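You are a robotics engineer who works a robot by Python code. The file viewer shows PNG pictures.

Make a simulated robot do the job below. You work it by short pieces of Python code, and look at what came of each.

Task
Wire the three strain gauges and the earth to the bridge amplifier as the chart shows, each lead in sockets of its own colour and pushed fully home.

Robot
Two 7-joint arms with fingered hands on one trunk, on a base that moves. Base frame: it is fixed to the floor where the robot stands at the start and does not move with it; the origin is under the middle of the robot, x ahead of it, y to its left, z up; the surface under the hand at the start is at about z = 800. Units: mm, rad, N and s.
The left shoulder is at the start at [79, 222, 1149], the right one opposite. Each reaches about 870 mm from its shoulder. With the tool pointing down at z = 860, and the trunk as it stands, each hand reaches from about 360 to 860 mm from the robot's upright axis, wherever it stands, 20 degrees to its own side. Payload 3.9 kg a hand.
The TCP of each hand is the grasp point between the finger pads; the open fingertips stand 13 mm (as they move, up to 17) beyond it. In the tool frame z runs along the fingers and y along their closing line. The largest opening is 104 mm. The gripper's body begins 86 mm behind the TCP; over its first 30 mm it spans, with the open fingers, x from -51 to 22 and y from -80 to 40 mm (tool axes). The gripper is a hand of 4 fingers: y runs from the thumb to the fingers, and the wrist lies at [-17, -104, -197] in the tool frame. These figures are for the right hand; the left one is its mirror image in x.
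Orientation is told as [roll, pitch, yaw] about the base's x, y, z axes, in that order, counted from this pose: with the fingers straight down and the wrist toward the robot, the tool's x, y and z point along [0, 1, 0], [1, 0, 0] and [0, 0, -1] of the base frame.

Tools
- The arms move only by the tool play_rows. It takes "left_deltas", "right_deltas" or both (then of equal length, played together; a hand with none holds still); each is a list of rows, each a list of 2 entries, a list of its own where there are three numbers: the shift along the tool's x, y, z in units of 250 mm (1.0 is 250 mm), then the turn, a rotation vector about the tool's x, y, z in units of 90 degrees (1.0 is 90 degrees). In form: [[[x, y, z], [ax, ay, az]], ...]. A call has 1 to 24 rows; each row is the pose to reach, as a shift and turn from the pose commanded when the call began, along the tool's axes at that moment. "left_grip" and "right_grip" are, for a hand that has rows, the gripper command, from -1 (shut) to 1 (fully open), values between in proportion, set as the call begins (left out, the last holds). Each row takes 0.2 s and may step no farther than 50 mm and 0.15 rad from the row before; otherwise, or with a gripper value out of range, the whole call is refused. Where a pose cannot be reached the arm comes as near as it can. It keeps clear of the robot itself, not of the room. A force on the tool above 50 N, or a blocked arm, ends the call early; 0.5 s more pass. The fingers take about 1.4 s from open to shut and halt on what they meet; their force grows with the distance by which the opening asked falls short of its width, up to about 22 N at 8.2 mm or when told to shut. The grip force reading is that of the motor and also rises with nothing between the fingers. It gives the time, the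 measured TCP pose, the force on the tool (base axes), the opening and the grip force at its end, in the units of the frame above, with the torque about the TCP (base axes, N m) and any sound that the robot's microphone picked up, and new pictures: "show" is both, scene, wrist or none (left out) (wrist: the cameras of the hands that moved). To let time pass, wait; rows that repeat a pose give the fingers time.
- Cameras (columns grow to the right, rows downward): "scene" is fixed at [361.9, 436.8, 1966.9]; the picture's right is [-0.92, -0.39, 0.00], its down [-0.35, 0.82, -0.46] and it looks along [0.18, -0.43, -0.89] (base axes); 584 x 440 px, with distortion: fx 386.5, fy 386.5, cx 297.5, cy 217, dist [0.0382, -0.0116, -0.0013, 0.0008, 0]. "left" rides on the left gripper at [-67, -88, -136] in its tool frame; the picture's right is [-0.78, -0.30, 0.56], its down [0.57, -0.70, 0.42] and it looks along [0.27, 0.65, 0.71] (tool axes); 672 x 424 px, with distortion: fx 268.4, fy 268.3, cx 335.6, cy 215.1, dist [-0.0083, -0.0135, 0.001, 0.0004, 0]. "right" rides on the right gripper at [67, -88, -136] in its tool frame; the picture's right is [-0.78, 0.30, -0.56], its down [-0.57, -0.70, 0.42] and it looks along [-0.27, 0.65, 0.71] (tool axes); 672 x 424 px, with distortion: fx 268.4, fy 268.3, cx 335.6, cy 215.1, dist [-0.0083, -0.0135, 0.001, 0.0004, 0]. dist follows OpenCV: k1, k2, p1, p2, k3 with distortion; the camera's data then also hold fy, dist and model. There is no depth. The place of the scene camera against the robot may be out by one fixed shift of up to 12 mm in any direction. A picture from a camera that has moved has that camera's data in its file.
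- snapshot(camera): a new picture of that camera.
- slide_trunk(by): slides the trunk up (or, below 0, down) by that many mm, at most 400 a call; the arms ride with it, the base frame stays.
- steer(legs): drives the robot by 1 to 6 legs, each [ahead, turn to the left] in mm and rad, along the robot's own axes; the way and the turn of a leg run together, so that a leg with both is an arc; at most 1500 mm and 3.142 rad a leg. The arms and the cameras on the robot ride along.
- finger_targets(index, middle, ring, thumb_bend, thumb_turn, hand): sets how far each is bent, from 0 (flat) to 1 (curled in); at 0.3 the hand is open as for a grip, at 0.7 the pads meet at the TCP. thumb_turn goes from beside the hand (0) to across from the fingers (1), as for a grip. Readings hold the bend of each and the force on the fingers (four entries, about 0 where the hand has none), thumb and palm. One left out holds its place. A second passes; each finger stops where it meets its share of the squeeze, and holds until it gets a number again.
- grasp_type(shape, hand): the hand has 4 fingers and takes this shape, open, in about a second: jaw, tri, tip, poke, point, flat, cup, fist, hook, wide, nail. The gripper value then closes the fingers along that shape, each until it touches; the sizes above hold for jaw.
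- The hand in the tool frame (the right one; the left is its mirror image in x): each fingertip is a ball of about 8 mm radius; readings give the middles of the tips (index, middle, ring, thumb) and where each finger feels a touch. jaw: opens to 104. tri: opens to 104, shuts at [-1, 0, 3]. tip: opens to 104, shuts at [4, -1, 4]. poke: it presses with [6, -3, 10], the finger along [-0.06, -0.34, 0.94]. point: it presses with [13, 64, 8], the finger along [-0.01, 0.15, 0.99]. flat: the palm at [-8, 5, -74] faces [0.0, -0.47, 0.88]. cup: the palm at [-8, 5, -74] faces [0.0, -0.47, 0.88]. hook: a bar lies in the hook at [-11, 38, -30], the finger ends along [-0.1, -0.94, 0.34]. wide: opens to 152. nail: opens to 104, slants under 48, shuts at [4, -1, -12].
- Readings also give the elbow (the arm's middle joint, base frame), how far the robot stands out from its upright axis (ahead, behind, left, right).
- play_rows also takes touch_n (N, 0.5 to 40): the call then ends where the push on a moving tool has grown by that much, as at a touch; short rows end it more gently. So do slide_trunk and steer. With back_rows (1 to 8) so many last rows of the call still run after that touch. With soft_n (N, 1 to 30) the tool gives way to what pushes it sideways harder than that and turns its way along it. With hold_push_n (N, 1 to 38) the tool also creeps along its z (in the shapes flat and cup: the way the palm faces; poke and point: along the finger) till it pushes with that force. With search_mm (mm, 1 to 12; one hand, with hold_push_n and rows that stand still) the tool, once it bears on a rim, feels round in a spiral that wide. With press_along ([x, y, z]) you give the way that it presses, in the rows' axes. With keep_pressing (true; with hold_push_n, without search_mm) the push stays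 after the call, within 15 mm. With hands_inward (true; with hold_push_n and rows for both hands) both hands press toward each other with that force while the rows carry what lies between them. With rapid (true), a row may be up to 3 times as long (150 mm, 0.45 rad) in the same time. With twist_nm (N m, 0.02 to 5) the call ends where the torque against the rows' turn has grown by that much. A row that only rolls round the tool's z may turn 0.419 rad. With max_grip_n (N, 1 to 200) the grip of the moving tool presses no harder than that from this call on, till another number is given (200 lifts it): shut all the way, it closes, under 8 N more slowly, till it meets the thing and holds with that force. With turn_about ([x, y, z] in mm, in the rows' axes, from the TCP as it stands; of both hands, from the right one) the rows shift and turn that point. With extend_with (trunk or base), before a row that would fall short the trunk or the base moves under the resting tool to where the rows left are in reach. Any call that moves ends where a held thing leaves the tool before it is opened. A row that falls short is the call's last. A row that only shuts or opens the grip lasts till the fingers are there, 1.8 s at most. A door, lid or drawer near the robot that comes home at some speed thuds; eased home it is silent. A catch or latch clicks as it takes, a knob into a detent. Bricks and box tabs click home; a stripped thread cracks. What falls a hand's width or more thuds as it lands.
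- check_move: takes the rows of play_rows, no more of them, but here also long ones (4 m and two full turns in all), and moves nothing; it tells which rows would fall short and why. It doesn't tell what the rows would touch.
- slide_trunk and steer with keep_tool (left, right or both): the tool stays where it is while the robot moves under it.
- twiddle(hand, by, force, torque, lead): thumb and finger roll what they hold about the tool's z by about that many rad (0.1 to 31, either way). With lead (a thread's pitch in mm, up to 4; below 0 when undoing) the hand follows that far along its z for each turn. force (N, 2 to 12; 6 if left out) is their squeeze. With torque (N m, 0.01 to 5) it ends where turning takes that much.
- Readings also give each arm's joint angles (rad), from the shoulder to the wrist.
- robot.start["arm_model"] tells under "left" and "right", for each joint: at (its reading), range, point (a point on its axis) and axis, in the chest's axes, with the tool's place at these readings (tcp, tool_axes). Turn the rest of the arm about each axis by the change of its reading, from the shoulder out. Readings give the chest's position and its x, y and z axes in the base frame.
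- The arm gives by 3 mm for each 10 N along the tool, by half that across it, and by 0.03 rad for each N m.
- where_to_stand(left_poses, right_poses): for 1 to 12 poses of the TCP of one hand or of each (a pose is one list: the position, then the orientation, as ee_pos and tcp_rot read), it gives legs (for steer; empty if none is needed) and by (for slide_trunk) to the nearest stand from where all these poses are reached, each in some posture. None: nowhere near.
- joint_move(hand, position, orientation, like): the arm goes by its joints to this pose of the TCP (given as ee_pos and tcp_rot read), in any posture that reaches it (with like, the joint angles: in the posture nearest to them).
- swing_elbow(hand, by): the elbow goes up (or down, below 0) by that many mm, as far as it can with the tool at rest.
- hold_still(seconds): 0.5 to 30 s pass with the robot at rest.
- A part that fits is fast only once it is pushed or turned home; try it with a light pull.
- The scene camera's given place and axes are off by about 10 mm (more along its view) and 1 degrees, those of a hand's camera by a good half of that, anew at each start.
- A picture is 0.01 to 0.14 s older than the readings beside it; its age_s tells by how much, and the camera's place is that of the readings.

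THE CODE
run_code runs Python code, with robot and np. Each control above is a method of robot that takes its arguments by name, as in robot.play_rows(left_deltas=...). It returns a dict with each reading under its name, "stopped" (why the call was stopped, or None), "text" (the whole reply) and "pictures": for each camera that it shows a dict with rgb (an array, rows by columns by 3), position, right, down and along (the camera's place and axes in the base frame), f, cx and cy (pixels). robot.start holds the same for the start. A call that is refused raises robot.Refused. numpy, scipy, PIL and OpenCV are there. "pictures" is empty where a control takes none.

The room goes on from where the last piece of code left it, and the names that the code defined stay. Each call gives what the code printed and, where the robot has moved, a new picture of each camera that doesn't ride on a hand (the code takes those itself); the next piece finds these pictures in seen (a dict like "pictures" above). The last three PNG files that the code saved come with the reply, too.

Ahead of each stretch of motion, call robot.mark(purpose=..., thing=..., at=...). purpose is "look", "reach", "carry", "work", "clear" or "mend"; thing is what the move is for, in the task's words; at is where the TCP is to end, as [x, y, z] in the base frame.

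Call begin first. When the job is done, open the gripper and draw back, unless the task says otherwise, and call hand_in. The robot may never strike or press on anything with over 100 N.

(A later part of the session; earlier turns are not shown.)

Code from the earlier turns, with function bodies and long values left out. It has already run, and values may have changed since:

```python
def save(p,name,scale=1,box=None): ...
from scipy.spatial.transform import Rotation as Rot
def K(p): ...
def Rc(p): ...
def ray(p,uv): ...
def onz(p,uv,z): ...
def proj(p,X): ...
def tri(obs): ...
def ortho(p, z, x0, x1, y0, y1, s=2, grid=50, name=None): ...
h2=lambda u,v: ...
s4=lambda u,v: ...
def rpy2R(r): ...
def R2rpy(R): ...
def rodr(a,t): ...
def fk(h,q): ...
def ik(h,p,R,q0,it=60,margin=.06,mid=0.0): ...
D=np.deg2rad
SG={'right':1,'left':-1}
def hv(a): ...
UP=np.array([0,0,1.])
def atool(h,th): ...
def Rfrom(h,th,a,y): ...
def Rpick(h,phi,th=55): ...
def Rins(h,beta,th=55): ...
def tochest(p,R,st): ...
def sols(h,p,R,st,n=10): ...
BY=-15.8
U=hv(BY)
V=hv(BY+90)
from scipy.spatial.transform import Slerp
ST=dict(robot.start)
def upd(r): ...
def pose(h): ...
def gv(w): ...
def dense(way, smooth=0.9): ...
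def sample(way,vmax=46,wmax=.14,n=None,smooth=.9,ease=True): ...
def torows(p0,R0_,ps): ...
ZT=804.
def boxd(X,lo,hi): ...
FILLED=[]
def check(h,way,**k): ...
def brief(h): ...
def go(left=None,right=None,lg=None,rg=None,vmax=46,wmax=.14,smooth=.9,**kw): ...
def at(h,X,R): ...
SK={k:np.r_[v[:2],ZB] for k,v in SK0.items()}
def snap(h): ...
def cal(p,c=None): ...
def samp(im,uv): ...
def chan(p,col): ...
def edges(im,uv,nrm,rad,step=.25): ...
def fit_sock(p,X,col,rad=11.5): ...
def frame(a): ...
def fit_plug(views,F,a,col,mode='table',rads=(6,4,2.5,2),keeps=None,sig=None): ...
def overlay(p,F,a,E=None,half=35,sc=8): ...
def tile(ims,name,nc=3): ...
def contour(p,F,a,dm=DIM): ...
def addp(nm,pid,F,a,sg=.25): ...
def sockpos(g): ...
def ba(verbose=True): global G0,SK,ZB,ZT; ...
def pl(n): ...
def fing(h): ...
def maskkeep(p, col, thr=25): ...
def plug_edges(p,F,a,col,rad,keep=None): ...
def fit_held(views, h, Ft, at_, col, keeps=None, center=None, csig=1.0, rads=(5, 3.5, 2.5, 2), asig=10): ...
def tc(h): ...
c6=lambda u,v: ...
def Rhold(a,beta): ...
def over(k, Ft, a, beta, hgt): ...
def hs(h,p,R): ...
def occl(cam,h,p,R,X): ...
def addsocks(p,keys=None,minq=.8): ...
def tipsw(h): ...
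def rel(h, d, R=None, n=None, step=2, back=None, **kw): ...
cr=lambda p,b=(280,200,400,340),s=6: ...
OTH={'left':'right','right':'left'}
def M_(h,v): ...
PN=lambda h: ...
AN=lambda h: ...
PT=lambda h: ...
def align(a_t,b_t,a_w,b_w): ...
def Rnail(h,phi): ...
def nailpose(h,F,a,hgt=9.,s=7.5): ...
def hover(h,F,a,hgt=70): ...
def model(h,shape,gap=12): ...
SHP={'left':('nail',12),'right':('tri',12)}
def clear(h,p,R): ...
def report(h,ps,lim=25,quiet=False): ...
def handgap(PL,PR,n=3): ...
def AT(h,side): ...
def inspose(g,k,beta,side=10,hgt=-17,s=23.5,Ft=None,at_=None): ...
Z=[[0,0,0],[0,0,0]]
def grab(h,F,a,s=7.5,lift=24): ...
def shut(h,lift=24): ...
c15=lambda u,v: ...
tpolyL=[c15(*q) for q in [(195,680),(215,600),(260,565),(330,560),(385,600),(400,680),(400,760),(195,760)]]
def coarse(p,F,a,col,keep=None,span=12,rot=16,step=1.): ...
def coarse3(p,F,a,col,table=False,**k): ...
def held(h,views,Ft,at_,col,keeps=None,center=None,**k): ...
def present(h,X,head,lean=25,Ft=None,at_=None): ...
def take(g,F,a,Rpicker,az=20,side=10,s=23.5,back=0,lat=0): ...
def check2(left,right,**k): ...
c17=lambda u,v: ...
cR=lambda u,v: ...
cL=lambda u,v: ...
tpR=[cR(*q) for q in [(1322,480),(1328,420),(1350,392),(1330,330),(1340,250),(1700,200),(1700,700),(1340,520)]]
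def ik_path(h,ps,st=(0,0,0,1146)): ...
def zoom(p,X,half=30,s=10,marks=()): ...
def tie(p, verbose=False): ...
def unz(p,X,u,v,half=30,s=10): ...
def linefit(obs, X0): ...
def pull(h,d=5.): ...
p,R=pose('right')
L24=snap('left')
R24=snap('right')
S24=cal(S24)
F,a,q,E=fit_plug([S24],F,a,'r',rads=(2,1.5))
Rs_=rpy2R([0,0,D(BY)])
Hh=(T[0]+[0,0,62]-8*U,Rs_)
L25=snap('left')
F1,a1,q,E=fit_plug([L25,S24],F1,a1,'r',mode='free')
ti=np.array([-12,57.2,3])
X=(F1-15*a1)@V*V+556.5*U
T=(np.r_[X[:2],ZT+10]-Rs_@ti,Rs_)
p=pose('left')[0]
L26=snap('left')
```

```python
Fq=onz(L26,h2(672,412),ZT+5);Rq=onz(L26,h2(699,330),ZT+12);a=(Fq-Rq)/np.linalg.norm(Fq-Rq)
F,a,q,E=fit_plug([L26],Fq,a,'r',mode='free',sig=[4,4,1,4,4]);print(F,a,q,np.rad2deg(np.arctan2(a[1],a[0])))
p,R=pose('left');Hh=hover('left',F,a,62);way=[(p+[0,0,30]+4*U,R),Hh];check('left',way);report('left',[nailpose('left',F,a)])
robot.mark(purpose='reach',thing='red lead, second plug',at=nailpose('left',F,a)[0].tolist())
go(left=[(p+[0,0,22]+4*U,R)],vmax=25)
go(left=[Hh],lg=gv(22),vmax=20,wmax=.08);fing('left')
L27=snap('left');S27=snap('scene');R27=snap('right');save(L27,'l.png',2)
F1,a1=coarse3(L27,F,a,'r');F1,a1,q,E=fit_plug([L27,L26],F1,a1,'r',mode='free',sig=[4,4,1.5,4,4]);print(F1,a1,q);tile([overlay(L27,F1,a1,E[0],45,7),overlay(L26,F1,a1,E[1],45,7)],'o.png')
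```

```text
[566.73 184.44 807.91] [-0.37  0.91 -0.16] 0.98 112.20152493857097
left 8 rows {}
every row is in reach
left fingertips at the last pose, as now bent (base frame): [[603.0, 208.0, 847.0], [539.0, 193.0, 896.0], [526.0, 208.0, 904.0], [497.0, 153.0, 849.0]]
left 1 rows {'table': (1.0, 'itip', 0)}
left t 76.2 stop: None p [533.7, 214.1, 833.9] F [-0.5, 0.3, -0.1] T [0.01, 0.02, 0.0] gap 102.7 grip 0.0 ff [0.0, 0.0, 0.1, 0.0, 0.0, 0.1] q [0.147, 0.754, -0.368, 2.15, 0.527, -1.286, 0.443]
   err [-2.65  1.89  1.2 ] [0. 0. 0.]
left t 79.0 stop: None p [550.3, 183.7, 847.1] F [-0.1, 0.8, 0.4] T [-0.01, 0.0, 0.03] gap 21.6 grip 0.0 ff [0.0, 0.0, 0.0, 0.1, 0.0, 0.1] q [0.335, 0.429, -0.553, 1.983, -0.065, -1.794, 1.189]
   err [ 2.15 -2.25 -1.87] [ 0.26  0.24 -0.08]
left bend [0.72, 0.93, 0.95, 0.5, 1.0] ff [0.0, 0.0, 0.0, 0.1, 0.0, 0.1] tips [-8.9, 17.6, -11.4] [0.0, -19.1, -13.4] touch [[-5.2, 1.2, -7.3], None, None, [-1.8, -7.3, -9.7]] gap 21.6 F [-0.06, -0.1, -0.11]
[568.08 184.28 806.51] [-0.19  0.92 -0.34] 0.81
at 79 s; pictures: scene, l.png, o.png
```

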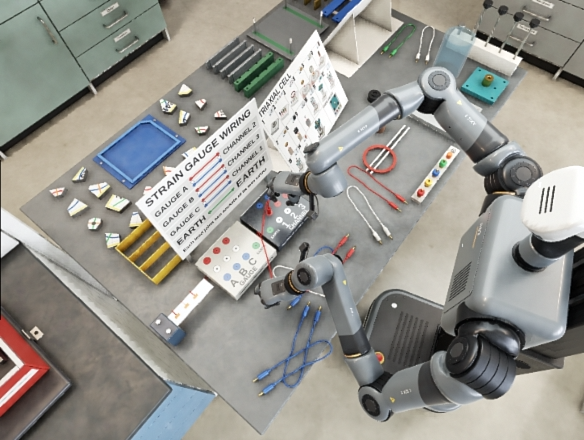

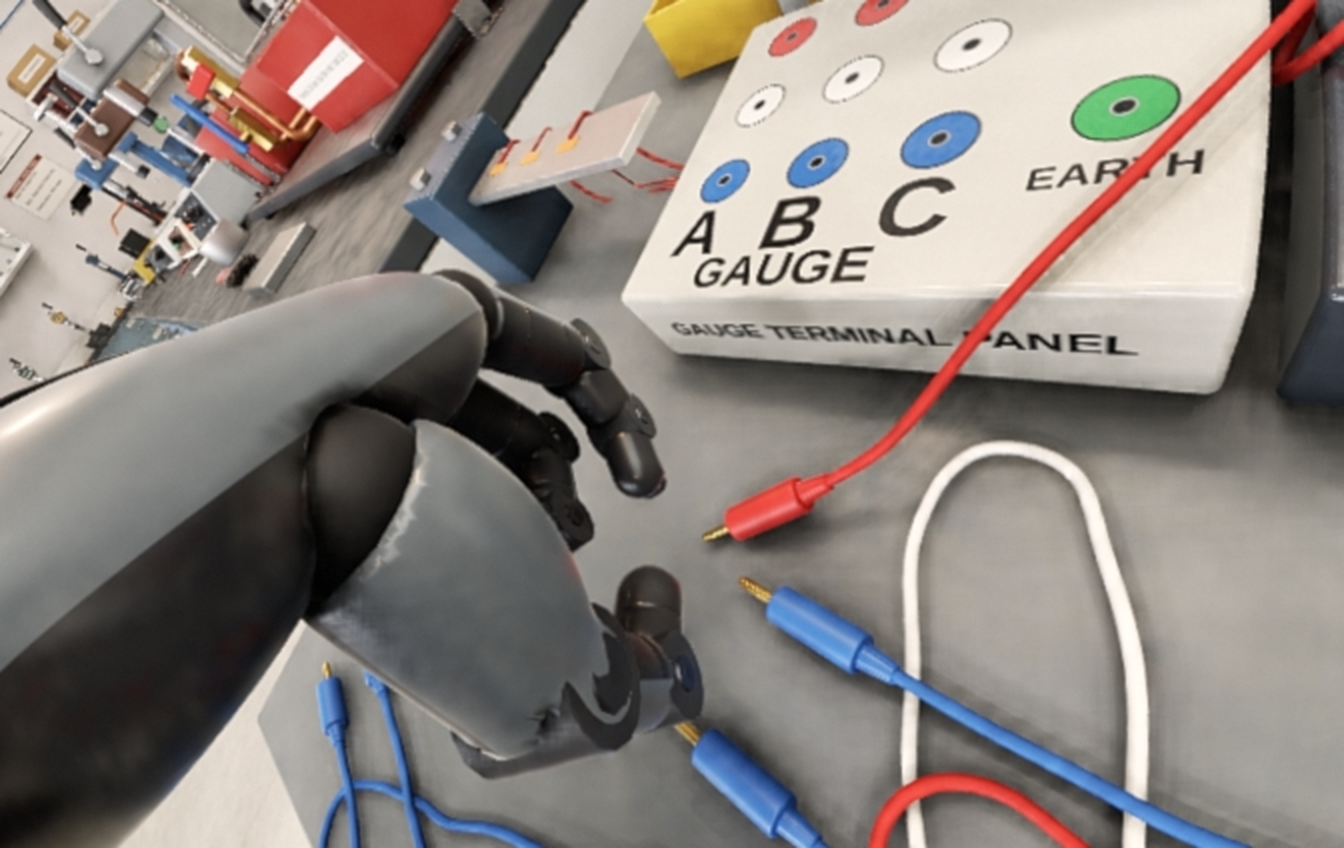

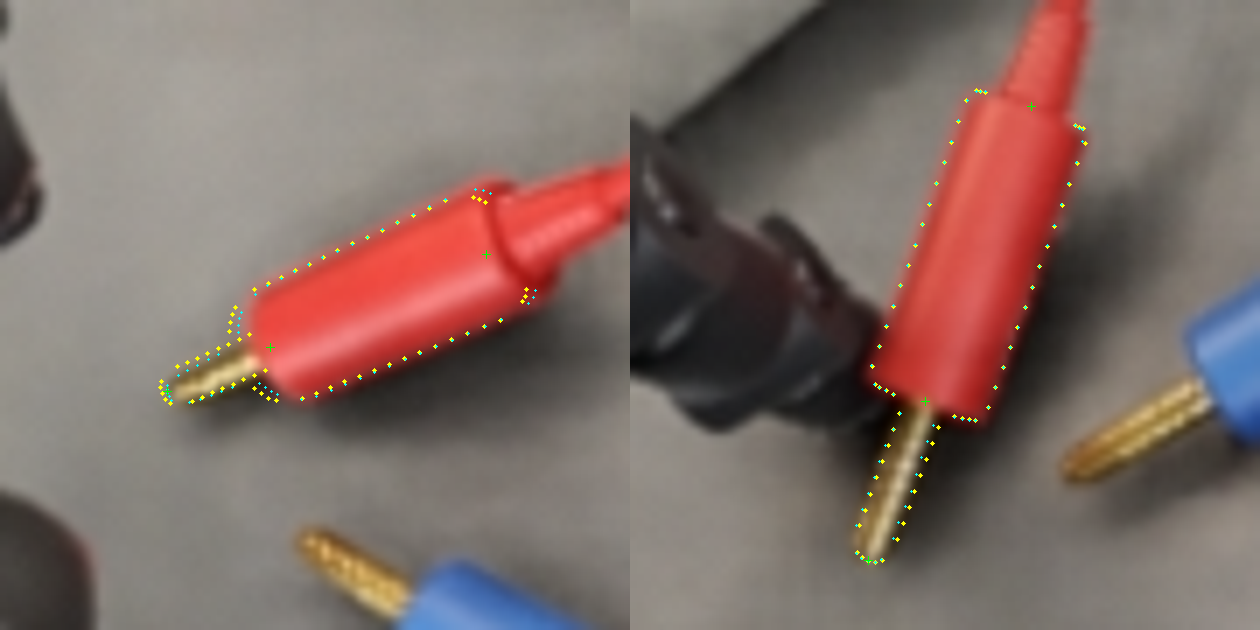

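```python
CMD={h:pose(h) for h in SG}
def note_cmd(h,T,r,k=.35):
    p,R=pose(h)
    if r['stopped'] or T is None or np.linalg.norm(p-T[0])>4: CMD[h]=(p,R)
    else: CMD[h]=(T[0]+k*(p-T[0]),Rot.from_rotvec(k*Rot.from_matrix(R@T[1].T).as_rotvec()).as_matrix()@T[1])
def go(left=None,right=None,lg=None,rg=None,vmax=46,wmax=.14,smooth=.9,**kw):
    W={h:w for h,w in (('left',left),('right',right)) if w}
    n=max(len(sample([CMD[h]]+w,vmax,wmax,smooth=smooth)) for h,w in W.items())
    PS={h:sample([CMD[h]]+w,vmax,wmax,n,smooth=smooth) for h,w in W.items()}
    nc=int(np.ceil(n/24));cuts=np.linspace(0,n,nc+1).round().astype(int);base={h:CMD[h] for h in W}
    for a,b in zip(cuts[:-1],cuts[1:]):
        args={h+'_deltas':torows(*base[h],PS[h][a:b]) for h in W}
        if a==0:
            if lg is not None: args['left_grip']=lg
            if rg is not None: args['right_grip']=rg
        r=upd(robot.play_rows(**args,**kw));base={h:PS[h][b-1] for h in W}
        if r['stopped'] or any(np.linalg.norm(pose(h)[0]-base[h][0])>12 for h in W): break
    for h in W:
        note_cmd(h,base[h],r);brief(h);p,R=pose(h);print('   err',p-W[h][-1][0],np.rad2deg(Rot.from_matrix(R@W[h][-1][1].T).as_rotvec()))
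    hear(r);return r
def hear(r):
    o=[l for l in r['text'].split('\n') if any(w in l for w in ('heard','short','stopped','bump'))]
    if o: print('  !!',o)
    return o
def rel(h,d,n=None,step=2,**kw):
    p,R0_=CMD[h];d=np.array(d,float);n=n or int(np.ceil(np.linalg.norm(d)/step))
    rows=[[(R0_.T@d*(i+1)/n/250).tolist(),[0,0,0]] for i in range(n)]
    r=upd(robot.play_rows(**{h+'_deltas':rows},**kw));note_cmd(h,(p+d,R0_),r);brief(h);hear(r);return r
def grab(h,F,a,s=7.5,yaw=0):
    T=nailpose(h,F,a,13,s)
    if yaw: G=T[0]+T[1]@PN(h);R=rodr(UP,D(yaw))@T[1];T=(G-R@PN(h),R)
    go(**{h:[(T[0]+[0,0,20],T[1]),T]},vmax=28,smooth=.5)
    e=T[0]-pose(h)[0];rel(h,[e[0]*.5,e[1]*.5,-9],step=2.3,touch_n=2.5);fing(h);print(tipsw(h),'aim',F-s*a)
def shut(h,lift=16):
    r=upd(robot.play_rows(**{h+'_deltas':[Z]*3,h+'_grip':-1},max_grip_n=5,hold_push_n=3));brief(h);fing(h);CMD[h]=pose(h)
    r=rel(h,[0,0,lift],step=8);fing(h)
addsocks(L27);L27t=tie(L27)
F1,a1=coarse3(L27t,F1,np.array([-.35,.9,-.25]),'r');F1[2]=ZT+6.3;F1,a1=coarse3(L27t,F1,a1,'r')
F1,a1,q,E=fit_plug([L27t],F1,a1,'r',mode='free',sig=[4,4,.4,4,4]);print(F1,a1,q);tile([overlay(L27t,F1,a1,E[0],45,7)],'o.png')
grab('left',F1,a1)
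```

```text
49 left [('Ab', [0.5, -0.6]), ('Aw', [0.7, -0.7]), ('Ar', [0.7, -0.7]), ('Bb', [0.8, -0.6]), ('Bw', [1.0, -0.7]), ('Cb', [1.4, -0.7]), ('Cw', [1.6, -0.8]), ('Gg', [2.4, -0.8])]
[568.16 181.28 808.73] [-0.23  0.92 -0.32] 1.0
left t 79.9 stop: None p [569.0, 179.5, 803.3] F [-0.7, 0.9, 2.8] T [-0.02, 0.0, -0.02] gap 21.7 grip 0.1 ff [0.0, 0.1, 0.1, 0.1, 2.4, 0.1] q [0.312, 0.469, -0.588, 1.887, -0.016, -1.576, 1.14]
   err [0.47 0.57 3.33] [-0.08 -0.1   0.26]
left t 81.1 stop: stopped in row 2 (left hand): the force on the tool changed by as much as was asked; the commanded pose now lies on the row's line, as far along as the tool got p [570.7, 180.4, 801.2] F [-0.3, 0.6, -0.1] T [-0.02, -0.01, -0.02] gap 22.6 grip 0.1 ff [0.0, 0.1, 0.1, 0.0, 0.7, 0.0] q [0.309, 0.471, -0.586, 1.887, -0.016, -1.571, 1.138]
  !! ["stopped in row 2 (left hand): the force on the tool changed by as much as was asked; the commanded pose now lies on the row's line, as far along as the tool got"]
left bend [0.72, 0.93, 0.95, 0.5, 1.0] ff [0.0, 0.1, 0.1, 0.0, 0.7, 0.0] tips [-8.9, 17.6, -11.4] [-0.4, -20.4, -12.3] touch [None, None, None, [-1.2, -27.3, -7.9]] gap 22.6 F [-0.06, -0.1, -0.11]
(array([590.41, 179.91, 812.62]), array([552.41, 171.38, 813.52])) aim [569.88 174.38 811.12]
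at 81 s; pictures: scene, o.png
```

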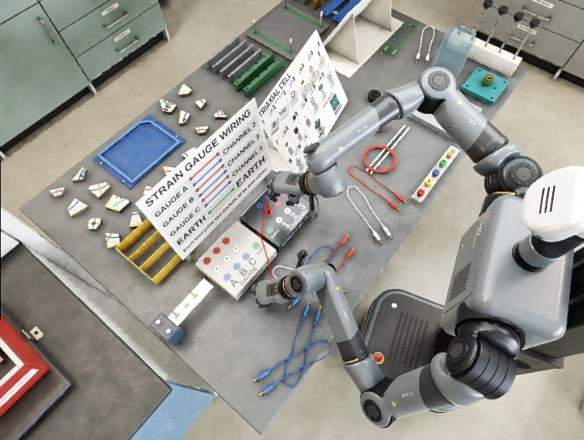

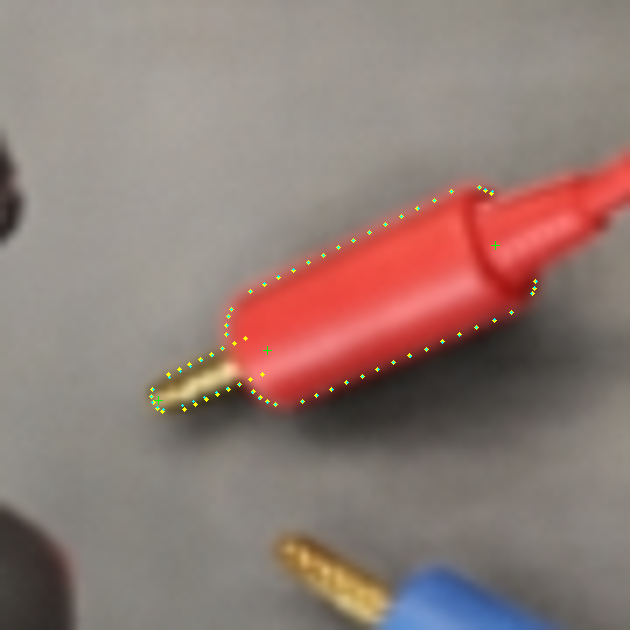

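```python
r=upd(robot.play_rows(left_deltas=[Z],left_grip=-1,max_grip_n=5));fing('left')
robot.mark(purpose='carry',thing='red lead, second plug',at=[520,150,895])
r=rel('left',[0,0,20],step=10);fing('left')
L28=snap('left');L28['hp']=pose('left')
Ft,at_,ims=held('left',[L28],np.array([3,-2.5,-8.]),np.array([.93,.22,.25]),'r',[[tpolyL]],np.array([-4,-3,-10.]),csig=2);tile(ims+[cr(L28,(200,100,560,400),2)],'o.png')
```

```text
left bend [0.75, 0.96, 0.98, 0.5, 1.0] ff [4.2, 0.0, 0.0, 0.0, 4.1, 0.0] tips [-8.7, 8.0, -12.6] [-0.2, -13.9, -12.7] touch [[-3.7, 2.7, -6.5], None, None, [-1.0, -8.1, -6.9]] gap 5.7 F [0.06, -0.04, 0.07]
left t 83.9 stop: None p [568.1, 180.0, 821.6] F [-0.1, 0.6, -0.7] T [0.03, 0.01, -0.01] gap 5.5 grip 4.9 ff [4.0, 0.0, 0.0, 0.0, 4.0, 0.0] q [0.328, 0.468, -0.567, 1.923, -0.003, -1.625, 1.119]
left bend [0.75, 1.0, 1.0, 0.5, 1.0] ff [4.0, 0.0, 0.0, 0.0, 4.0, 0.0] tips [-7.9, 7.7, -10.7] [-0.2, -13.9, -12.7] touch [[-3.4, 3.6, -5.7], None, None, [-1.5, -7.6, -6.8]] gap 5.5 F [0.06, -0.04, 0.07]
held F [ 1.74 -3.51 -6.65] a [0.95 0.21 0.23] tip [17.9   0.05 -2.77] theta 13.5 side 12.1 grip s 6.1
at 84 s; pictures: scene, o.png
```

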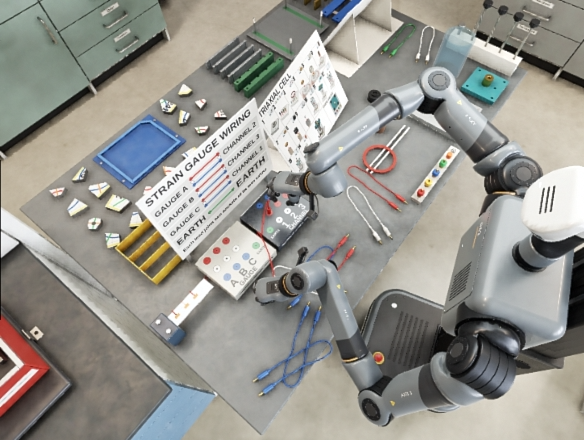

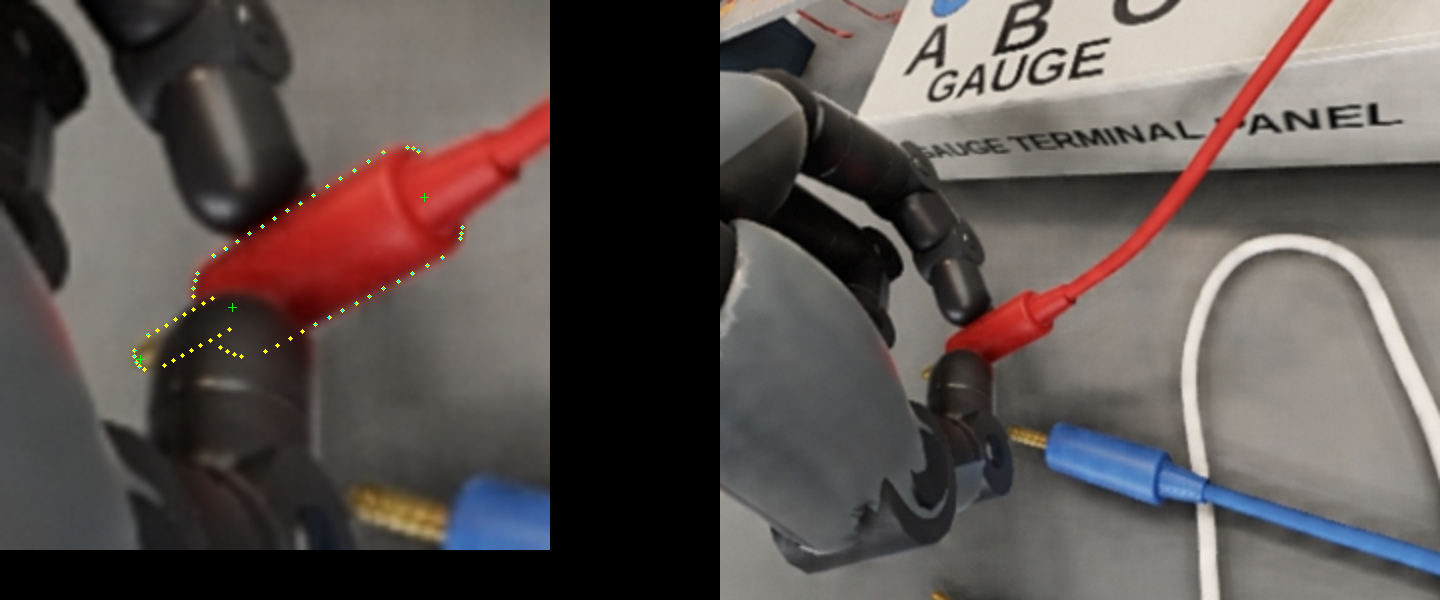

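```python
def qnat(h,T,st=(0,0,0,1146),q0=None):
    q0=np.array(q0 if q0 is not None else {'right':[1.0,.8,-.9,1.8,-2.1,1.,-2.2],'left':[.2,.5,-.2,2.1,.5,-1.2,.7]}[h]);q,e,P=ik(h,*tochest(*T,st),q0);return q,e,P[3]+[0,0,st[3]]
SHP['left']=('nail',6);SHP['right']=('tri',25)
for lean in (10,20):
  for head in (-15,0,15):
    for az in (25,45):
      PLp,Fw,aw=present('left',[520,130,900],head,lean,Ft,at_);T=take('right',Fw,aw,PLp[1],az)
      print(lean,head,az,handgap(PLp,T,2),qnat('right',T)[0],qnat('left',PLp)[0],round(qnat('left',PLp)[2][2]))
SHP['right']=('tri',10)
for b in (10,20,30,40,50,60):
    T=inspose('right','Cr',b,9,hgt=10);print(b,*qnat('right',T),report('right',[inspose('right','Cr',b,9)],quiet=True)['chart'])
```

```text
10 -15 25 [(2.8, 'tip_', 'tn1'), (2.9, 'itip', 'mn')] [ 1.2   0.56 -1.1   1.88 -2.63  1.33 -1.77] [ 0.09  0.38  0.03  2.01  1.29 -1.31  0.66] 881
10 -15 45 [(2.3, 'itip', 'mn'), (3.4, 'itip', 'mtip')] [ 1.1   0.67 -1.04  1.88 -2.49  1.   -2.17] [ 0.09  0.38  0.03  2.01  1.29 -1.31  0.66] 881
10 0 25 [(2.8, 'tip_', 'tn1'), (2.9, 'itip', 'mn')] [ 1.13  0.65 -1.04  1.86 -2.48  1.07 -2.09] [-0.05  0.27 -0.01  2.17  0.98 -1.18  0.85] 866
10 0 45 [(2.3, 'itip', 'mn'), (3.4, 'itip', 'mtip')] [ 1.06  0.71 -1.02  1.78 -2.17  0.76 -2.63] [-0.05  0.27 -0.01  2.17  0.98 -1.18  0.85] 866
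10 15 25 [(2.8, 'tip_', 'tn1'), (2.9, 'itip', 'mn')] [ 1.08  0.69 -1.01  1.77 -2.2   0.84 -2.51] [-0.17  0.15 -0.11  2.28  0.6  -1.06  1.05] 859
10 15 45 [(2.3, 'itip', 'mn'), (3.4, 'itip', 'mtip')] [ 1.71  0.97 -1.86  1.68 -1.41  0.16 -2.94] [-0.17  0.15 -0.11  2.28  0.6  -1.06  1.05] 859
20 -15 25 [(2.8, 'tip_', 'tn1'), (2.9, 'itip', 'mn')] [ 1.07  0.63 -1.06  1.98 -2.75  1.21 -1.67] [ 0.11  0.41 -0.03  2.07  1.13 -1.34  0.69] 886
20 -15 45 [(2.3, 'itip', 'mn'), (3.4, 'itip', 'mtip')] [ 0.96  0.72 -0.99  1.96 -2.62  0.84 -2.09] [ 0.11  0.41 -0.03  2.07  1.13 -1.34  0.69] 886
20 0 25 [(2.8, 'tip_', 'tn1'), (2.9, 'itip', 'mn')] [ 0.99  0.71 -0.98  1.92 -2.53  0.9  -2.03] [-0.01  0.31 -0.07  2.21  0.82 -1.25  0.9 ] 870
20 0 45 [(2.3, 'itip', 'mn'), (3.4, 'itip', 'mtip')] [ 0.96  0.77 -1.01  1.8  -2.14  0.55 -2.64] [-0.01  0.31 -0.07  2.21  0.82 -1.25  0.9 ] 870
20 15 25 [(2.8, 'tip_', 'tn1'), (2.9, 'itip', 'mn')] [ 0.97  0.74 -0.98  1.77 -2.12  0.66 -2.56] [-0.11  0.19 -0.17  2.29  0.44 -1.18  1.12] 860
20 15 45 [(2.3, 'itip', 'mn'), (3.4, 'itip', 'mtip')] [ 2.01  0.66 -2.19  1.62 -1.93 -0.35 -2.07] [-0.11  0.19 -0.17  2.29  0.44 -1.18  1.12] 860
10 [ 1.46  0.09 -1.    0.5  -2.52  1.01 -2.21] 0.008540659523844167 [ 367.84 -141.17 1124.15] (21.3, 'mpip', 0)
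20 [ 1.41  0.18 -1.01  0.61 -2.42  0.92 -2.39] 0.039028076405733886 [ 372.81 -168.8  1116.47] (19.0, 'rpip', 0)
30 [ 1.38  0.23 -1.    0.63 -2.28  0.83 -2.63] 0.018517288043805244 [ 374.19 -186.19 1110.21] (15.4, 'rpip', 0)
40 [ 1.35  0.25 -0.98  0.6  -2.09  0.75 -2.94] 0.04230047302542004 [ 373.82 -194.48 1104.2 ] (12.7, 'rpip', 0)
50 [ 1.39  0.46 -1.14  0.74 -1.93  0.66 -2.94] 152.3289050388052 [ 376.97 -250.2  1128.8 ] (11.0, 'rpip', 0)
60 [ 1.88  0.1  -2.51  0.66 -2.8  -0.42 -0.78] 22.878122319793505 [ 362.65 -123.87 1209.87] (10.4, 'rpip', 0)
at 84 s; pictures: none, as the robot has not moved
```

```python
def capsules(h):
    p,R=pose(h);t=np.array(ST[h+'_fingertips'],float);C=[];m=lambda v:M_(h,v);nail=t[0][2]<-5
    def chain(pts,rs):
        for i in range(len(pts)-1): C.append((p+R@pts[i],p+R@pts[i+1],rs[i]))
    for i in (0,1):
        if t[i][2]<-25: chain([m([-11,26,-37]),m([-11,3,-35]),t[i]],[10,9]);continue
        o1,o2=([1.2,15,-8],[2.5,22,-28]) if nail else ([1.5,11,-15],[3,20,-37])
        k=[1,1,1] if i==0 else [0,1,1]
        chain([t[i],t[i]+m(o1)*k,t[i]+m(o2)*k,m([12 if i==0 else -11,26,-69])],[8,9.5,11])
    o1,o2=([0,-19,-8],[0,-28,-38]) if nail else ([0,-5,-21],[0,-21,-50])
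    chain([t[3],t[3]+o1,t[3]+o2,m([0,-45,-85])],[8.5,11.5,19])
    return C
def hidden(p,P):
    C=np.array(p['position']);out=np.zeros(len(P),bool)
    if not p.get('occ'): return out
    d=P-C;L=np.linalg.norm(d,axis=1);d=d/L[:,None]
    for A,B,r in p['occ']:
        Q=A+np.linspace(0,1,7)[:,None]*(B-A);t=(Q-C)@d.T;dist=np.sqrt(np.maximum(((Q-C)**2).sum(1)[:,None]-t**2,0))
        out|=((dist<r+.8)&(t<L[None]+1)&(t>0)).any(0)
    return out
_pe=plug_edges
def plug_edges(p,F,a,col,rad,keep=None):
    e,n,w=_pe(p,F,a,col,rad,keep)
    if p.get('occ'): w=w*~hidden(p,contour(p,F,a)[0])
    return e,n,w
mir=lambda poly:[(671.2-u,v) for u,v in poly]
TPN={'left':[tpolyL],'right':[mir(tpolyL)]};TPT={'right':[tpR],'left':[mir(tpR)]}
def look(h):
    # both hand cameras, with the pose of the holding hand h
    V_=[snap(h),snap(OTH[h])];occ=capsules('left')+capsules('right')
    for q in V_: q['hp']=pose(h)
    V_[1]['occ']=occ
    return V_
def held2(h,V_,Ft,at_,col,polys,center=None,csig=1.5,span=7):
    # coarse match in each view, then one fit
    p,R=V_[0]['hp'];obs=[]
    Ft=np.array(Ft,float);at_=np.array(at_,float)/np.linalg.norm(at_)
    F,a=coarse3(V_[0],p+R@Ft,R@at_,col,keep=polys,span=span,rot=10) if polys is not TPT[h] else (p+R@Ft,R@at_)
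    F,a=coarse3(V_[1],F,a,col,span=span-2,rot=8)
    return fit_held(V_,h,R.T@(F-p),R.T@a,col,[polys,None],center,csig,rads=(4,3,2.5,2,2))
def stageA(h,X,head,lean,az,Ft,at_,mid=None,run=True,back=55):
    g=OTH[h];SHP[h]=('nail',6);SHP[g]=('tri',25)
    Pp,Fw,aw=present(h,X,head,lean,Ft,at_);p,R=CMD[h];sl=Slerp([0,1],Rot.from_matrix([R,Pp[1]]))
    m=p*.6+Pp[0]*.4;m[2]=max(m[2]+20,min(Pp[0][2],p[2]+70))
    W={h:(mid if mid is not None else [(m,sl(.3).as_matrix())])+[Pp],g:[take(g,Fw,aw,Pp[1],az,back=back,lat=12)]}
    check2(W['left'],W['right'],vmax=42,wmax=.125)
    if run: go(**W,**{g[0]+'g':gv(26)},vmax=42,wmax=.125);fing(h)
    return W
stageA('left',[520,130,900],-5,18,35,Ft,at_)
VV=look('left');Ft,at_,ims=held2('left',VV,Ft,at_,'r',TPN['left']);tile(ims+[cr(VV[0],(250,120,550,380),2)],'o.png')
```

```text
left 10 rows {}
right 10 rows {}
hands (48.9, 'cam', 'cam') 2
['every row is in reach']
left t 86.2 stop: None p [521.5, 123.9, 897.6] F [0.2, 0.1, 0.0] T [-0.02, 0.01, 0.0] gap 5.4 grip 5.0 ff [3.9, 0.0, 0.0, 0.0, 4.2, 0.0] q [0.024, 0.251, -0.002, 2.166, 0.92, -1.328, 0.778]
   err [-1.75  0.38  0.24] [-0.03 -0.42 -0.01]
right t 86.2 stop: None p [522.3, 95.8, 974.7] F [0.4, 0.2, 0.1] T [0.0, 0.01, 0.03] gap 24.1 grip 0.0 ff [0.0, 0.0, 0.0, 0.0, 0.0, 0.1] q [1.497, 0.956, -1.367, 1.972, -2.321, 0.674, -1.831]
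   err [ 0.54  0.38 -0.6 ] [-0.24 -0.09 -0.18]
left bend [0.75, 1.0, 1.0, 0.5, 1.0] ff [3.9, 0.0, 0.0, 0.0, 4.2, 0.0] tips [-7.9, 7.7, -10.7] [-0.6, -13.8, -12.6] touch [[-2.9, 3.8, -5.1], None, None, [-1.0, -8.5, -7.4]] gap 5.4 F [0.06, -0.04, 0.07]
held F [ 2.4  -0.4  -5.51] a [ 0.93  0.15 -0.32] tip [ 18.29   2.21 -10.95] theta -18.9 side 8.9 grip s None
at 86 s; pictures: scene, o.png
```

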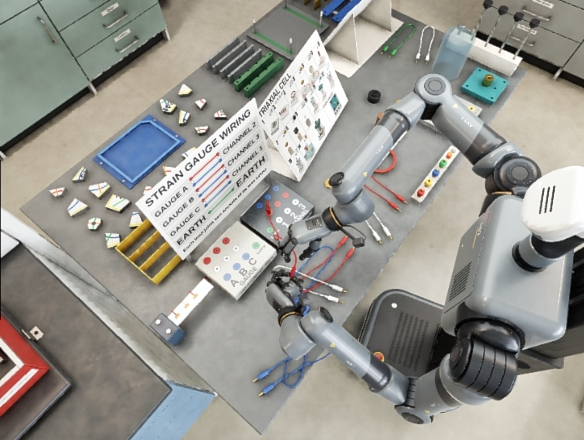

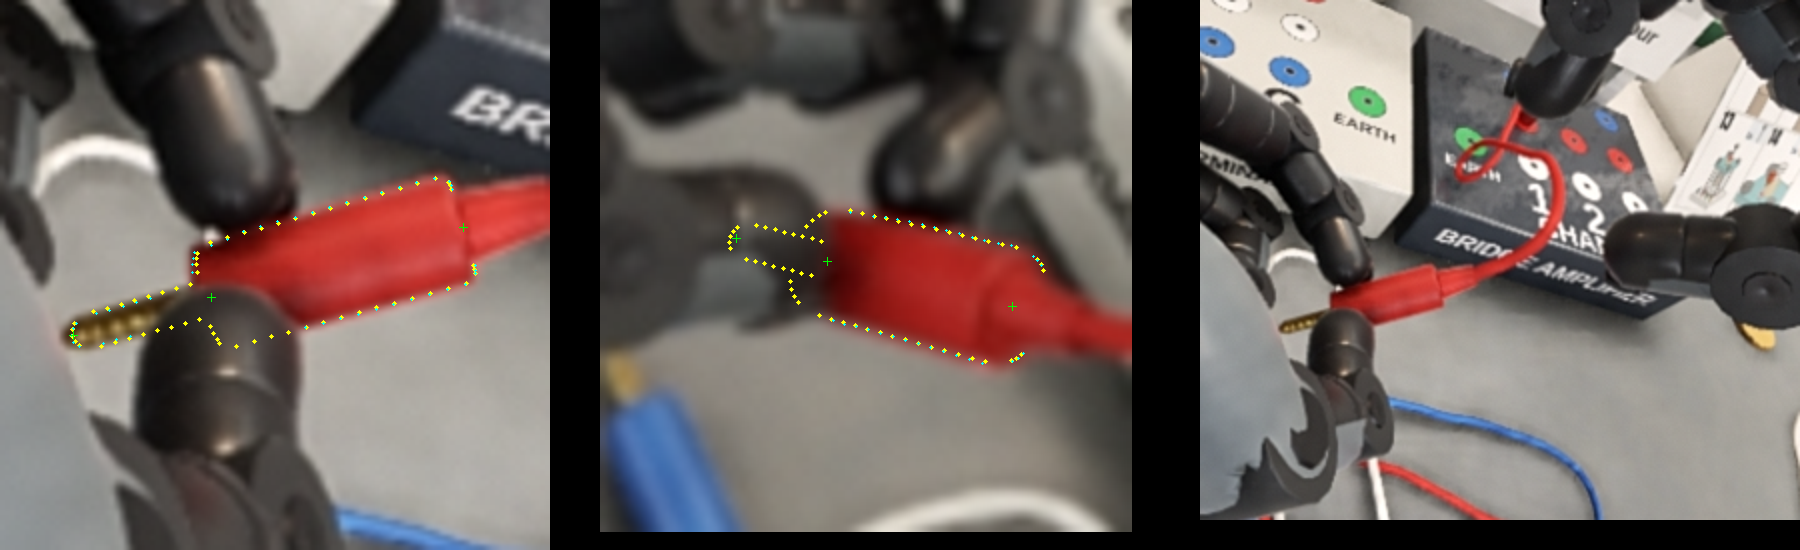

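```python
PLc=pose('left');Fw=PLc[0]+PLc[1]@Ft;aw=PLc[1]@at_;print(Fw,aw)
for az in (0,10,20,35):
    T=take('right',Fw,aw,PLc[1],az);o=ik_path('right',sample([pose('right'),T]));print(az,handgap(PLc,T,2),o[-1],o[:,5]);report('right',[T])
save(VV[1],'r.png',2)
```

```text
[521.1  129.84 898.51] [ 0.02  0.76 -0.64]
0 [(0.5, 'tip_', 'tn1'), (4.0, 'tip_', 'tn')] [ 1.04  0.78 -1.13  2.03 -2.77  0.99 -0.97  0.  ] [0.7  0.75 0.8  0.84 0.89 0.94 0.97 0.99]
right 1 rows {}
10 [(2.9, 'tip_', 'tn1'), (3.9, 'itip', 'in')] [ 0.38  0.43 -0.58  2.01 -2.8   0.88 -1.87  6.5 ] [0.69 0.72 0.75 0.78 0.81 0.89 0.88]
right 1 rows {}
20 [(4.2, 'itip', 'in'), (5.2, 'itip', 'itip')] [ 0.49  0.61 -0.71  2.   -2.8   0.67 -1.77  0.07] [0.67 0.67 0.68 0.68 0.69 0.68 0.67]
right 1 rows {}
35 [(5.6, 'itip', 'in'), (6.2, 'itip', 'itip')] [ 0.6   0.75 -0.84  1.94 -2.8   0.35 -1.78  0.21] [0.64 0.59 0.54 0.48 0.4  0.35]
right 1 rows {}
at 86 s; pictures: r.png
```

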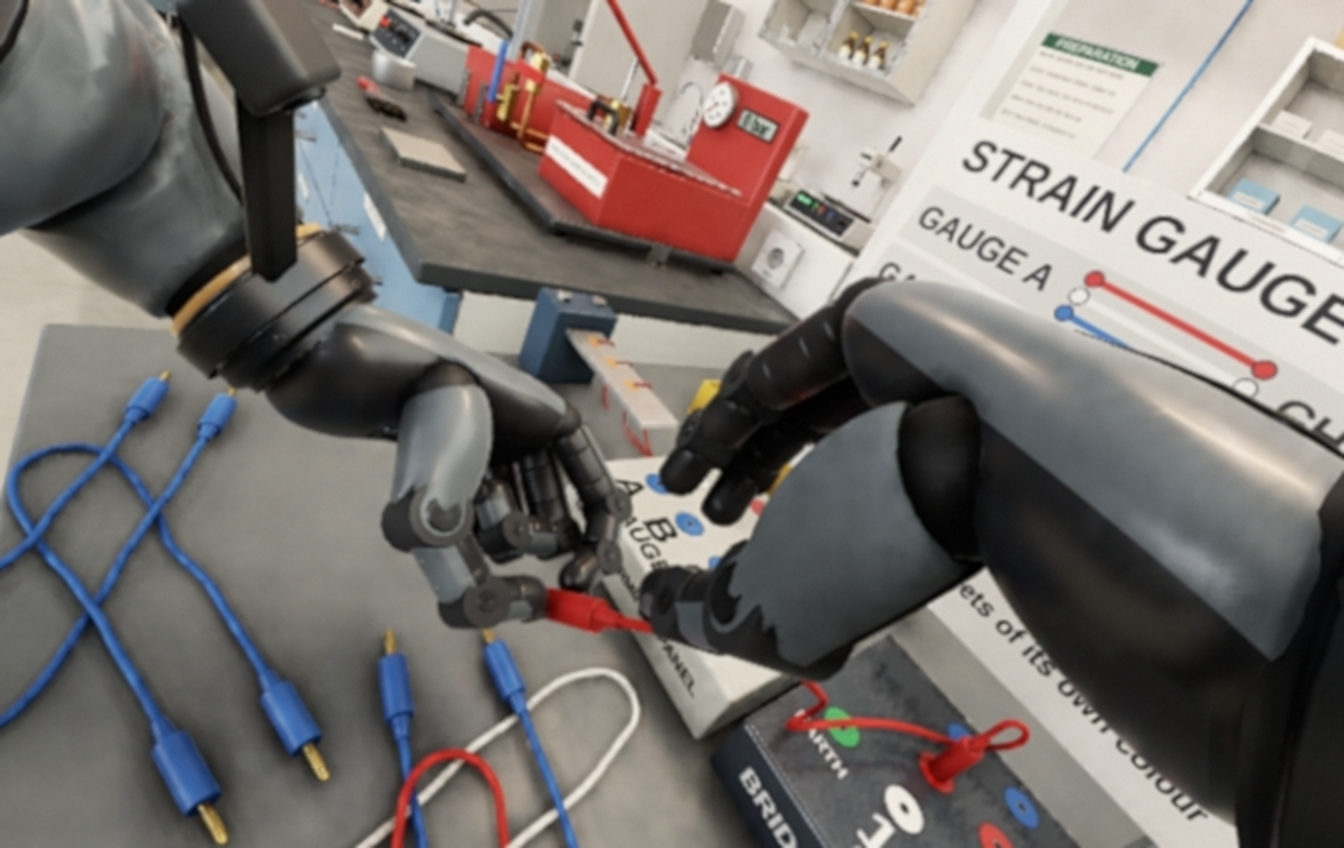

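```python
def reachable(h,way,**k):
    ps=sample([CMD[h]]+way,**k);idx=np.unique(np.linspace(0,len(ps)-1,min(24,len(ps))).round().astype(int))
    r=robot.check_move(**{h+'_deltas':torows(*CMD[h],[ps[i] for i in idx])});t=r['text']
    if 'every row is in reach' not in t: print(t[:700])
    return 'every row is in reach' in t
def stageB(h,Ft,at_,az,col,side=10):
    g=OTH[h];P=pose(h);Fw=P[0]+P[1]@Ft;aw=P[1]@at_
    way=[take(g,Fw,aw,P[1],az,side,back=24,lat=2),take(g,Fw,aw,P[1],az,side)]
    print('gap',handgap(*((P,way[-1]) if h=='left' else (way[-1],P)),2))
    if not reachable(g,way): return None
    go(**{g:way},vmax=24,wmax=.11,smooth=.5);fing(h)
    V_=look(h);Ft,at_,ims=held2(h,V_,Ft,at_,col,TPN[h],span=5);tile(ims+[cr(V_[0],(270,170,450,350) if h=='left' else (221,170,401,350),3)],'o.png')
    P=pose(h);p,R=pose(g);F2=R.T@(P[0]+P[1]@Ft-p);a2=R.T@P[1]@at_;d=F2-23.5*a2-PT(g);print('in placer',F2,a2,'off',d)
    return Ft,at_,F2,a2,d
robot.mark(purpose='reach',thing='red lead, second plug (from the left hand)',at=take('right',Fw,aw,PLc[1],25)[0].tolist())
B=stageB('left',Ft,at_,25,'r')
```

```text
gap [(4.5, 'itip', 'in'), (5.4, 'itip', 'itip')]
right t 89.1 stop: None p [516.8, 109.0, 917.8] F [0.2, -0.8, 0.2] T [0.02, 0.03, 0.0] gap 24.1 grip 0.0 ff [0.1, 0.0, 0.0, 0.1, 0.0, 0.0] q [0.616, 0.728, -0.836, 2.002, -2.861, 0.567, -1.597]
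   err [-1.34 -0.71  1.02] [0.13 0.08 0.05]
left bend [0.75, 1.0, 1.0, 0.5, 1.0] ff [4.1, 0.1, 0.0, 0.0, 4.3, 0.0] tips [-7.9, 7.7, -10.7] [-0.6, -13.8, -12.6] touch [[-3.4, 3.1, -5.3], None, None, [-2.1, -8.8, -5.9]] gap 5.4 F [0.06, -0.04, 0.07]
held F [ 2.61 -0.56 -5.83] a [ 0.94  0.16 -0.31] tip [ 18.56   2.21 -11.02] theta -18.0 side 9.4 grip s None
in placer [-2.29 -1.94 28.5 ] [-0.02 -0.17  0.99] off [-0.16  0.76  1.35]
at 89 s; pictures: scene, o.png
```

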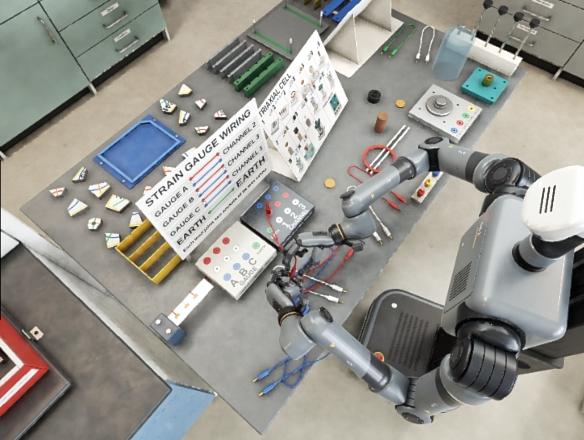

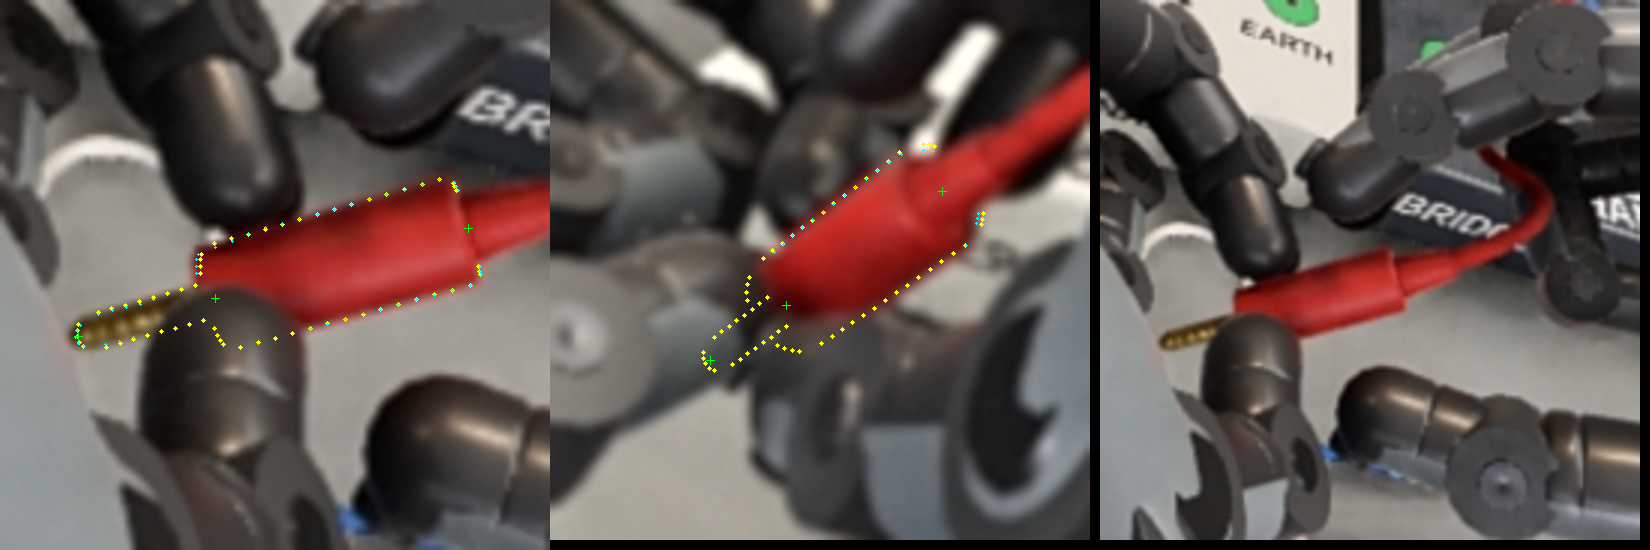

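```python
PT=lambda h:M_(h,[-2.0,2.1,4.])
def stageC(h,B,col,what,grip=12):
    g=OTH[h];Ft,at_,F2,a2,d=B;d=F2-23.5*a2-PT(g)
    row=[(d/250).tolist(),[0,0,0]]
    r=upd(robot.play_rows(**{g+'_deltas':[row]*8,g+'_grip':-1},max_grip_n=grip));CMD[g]=(CMD[g][0]+CMD[g][1]@d,CMD[g][1]);fing(g);fing(h)
    ff=ST[g+'_finger forces']
    if ff[4]<2.5 or ff[0]+ff[1]<2.5:
        r=upd(robot.hold_still(seconds=.5));fing(g);ff=ST[g+'_finger forces']
        if ff[4]<2.5 or ff[0]+ff[1]<2.5: print('NO GRIP');return None
    return letgo(h,F2-d,a2,col,what)
def letgo(h,F2,a2,col,what):
    g=OTH[h];p,R=CMD[h];aw=pose(g)[1]@a2;dd=-34*R[:,2]+9*aw+7*(-R[:,1])
    robot.mark(purpose='clear',thing=what,at=(p+dd).tolist())
    v=R.T@dd/250;rows=[Z]*3+[[(v*f).tolist(),[0,0,0]] for f in (.15,.45,.8,1)]
    r=upd(robot.play_rows(**{h+'_deltas':rows,h+'_grip':gv(24)}));note_cmd(h,(p+dd,R),r);hear(r);fing(g)
    V_=look(g);F2,a2,ims=held2(g,V_,F2,a2,col,TPT[g],PT(g),csig=1.2);tile(ims,'o.png')
    return F2,a2
C=stageC('left',B,'r','red lead, second plug')
```

```text
right bend [0.7, 0.69, 1.0, 0.7, 1.0] ff [5.0, 5.9, 0.0, 0.0, 10.1, 0.0] tips [7.3, 6.8, 4.3] [0.0, -10.6, 3.5] touch [[2.6, 3.8, 4.3], [-6.8, 4.7, 3.9], None, [-2.4, -5.1, 4.2]] gap 0.0 F [0.35, -0.48, 0.54]
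left bend [0.75, 1.0, 1.0, 0.5, 1.0] ff [4.1, 0.0, 0.1, 0.0, 4.1, 0.1] tips [-8.1, 7.9, -11.8] [-0.2, -14.0, -13.2] touch [[-3.4, 2.8, -4.5], None, None, [-3.6, -9.2, -6.2]] gap 5.2 F [-0.26, 0.44, -0.62]
right bend [0.7, 0.69, 1.0, 0.7, 1.0] ff [4.8, 6.0, 0.0, 0.0, 9.8, 0.0] tips [7.3, 6.8, 4.3] [0.0, -10.6, 3.5] touch [[3.4, 3.6, 4.1], [-7.4, 4.6, 3.2], None, [-1.9, -5.7, 3.4]] gap 0.0 F [0.35, -0.48, 0.54]
held F [-3.61 -4.75 27.8 ] a [-0.03 -0.13  0.99] tip [-4.09 -6.89 44.66] theta 88.3 side -7.2 grip s 24.5
at 94 s; pictures: scene, o.png
```

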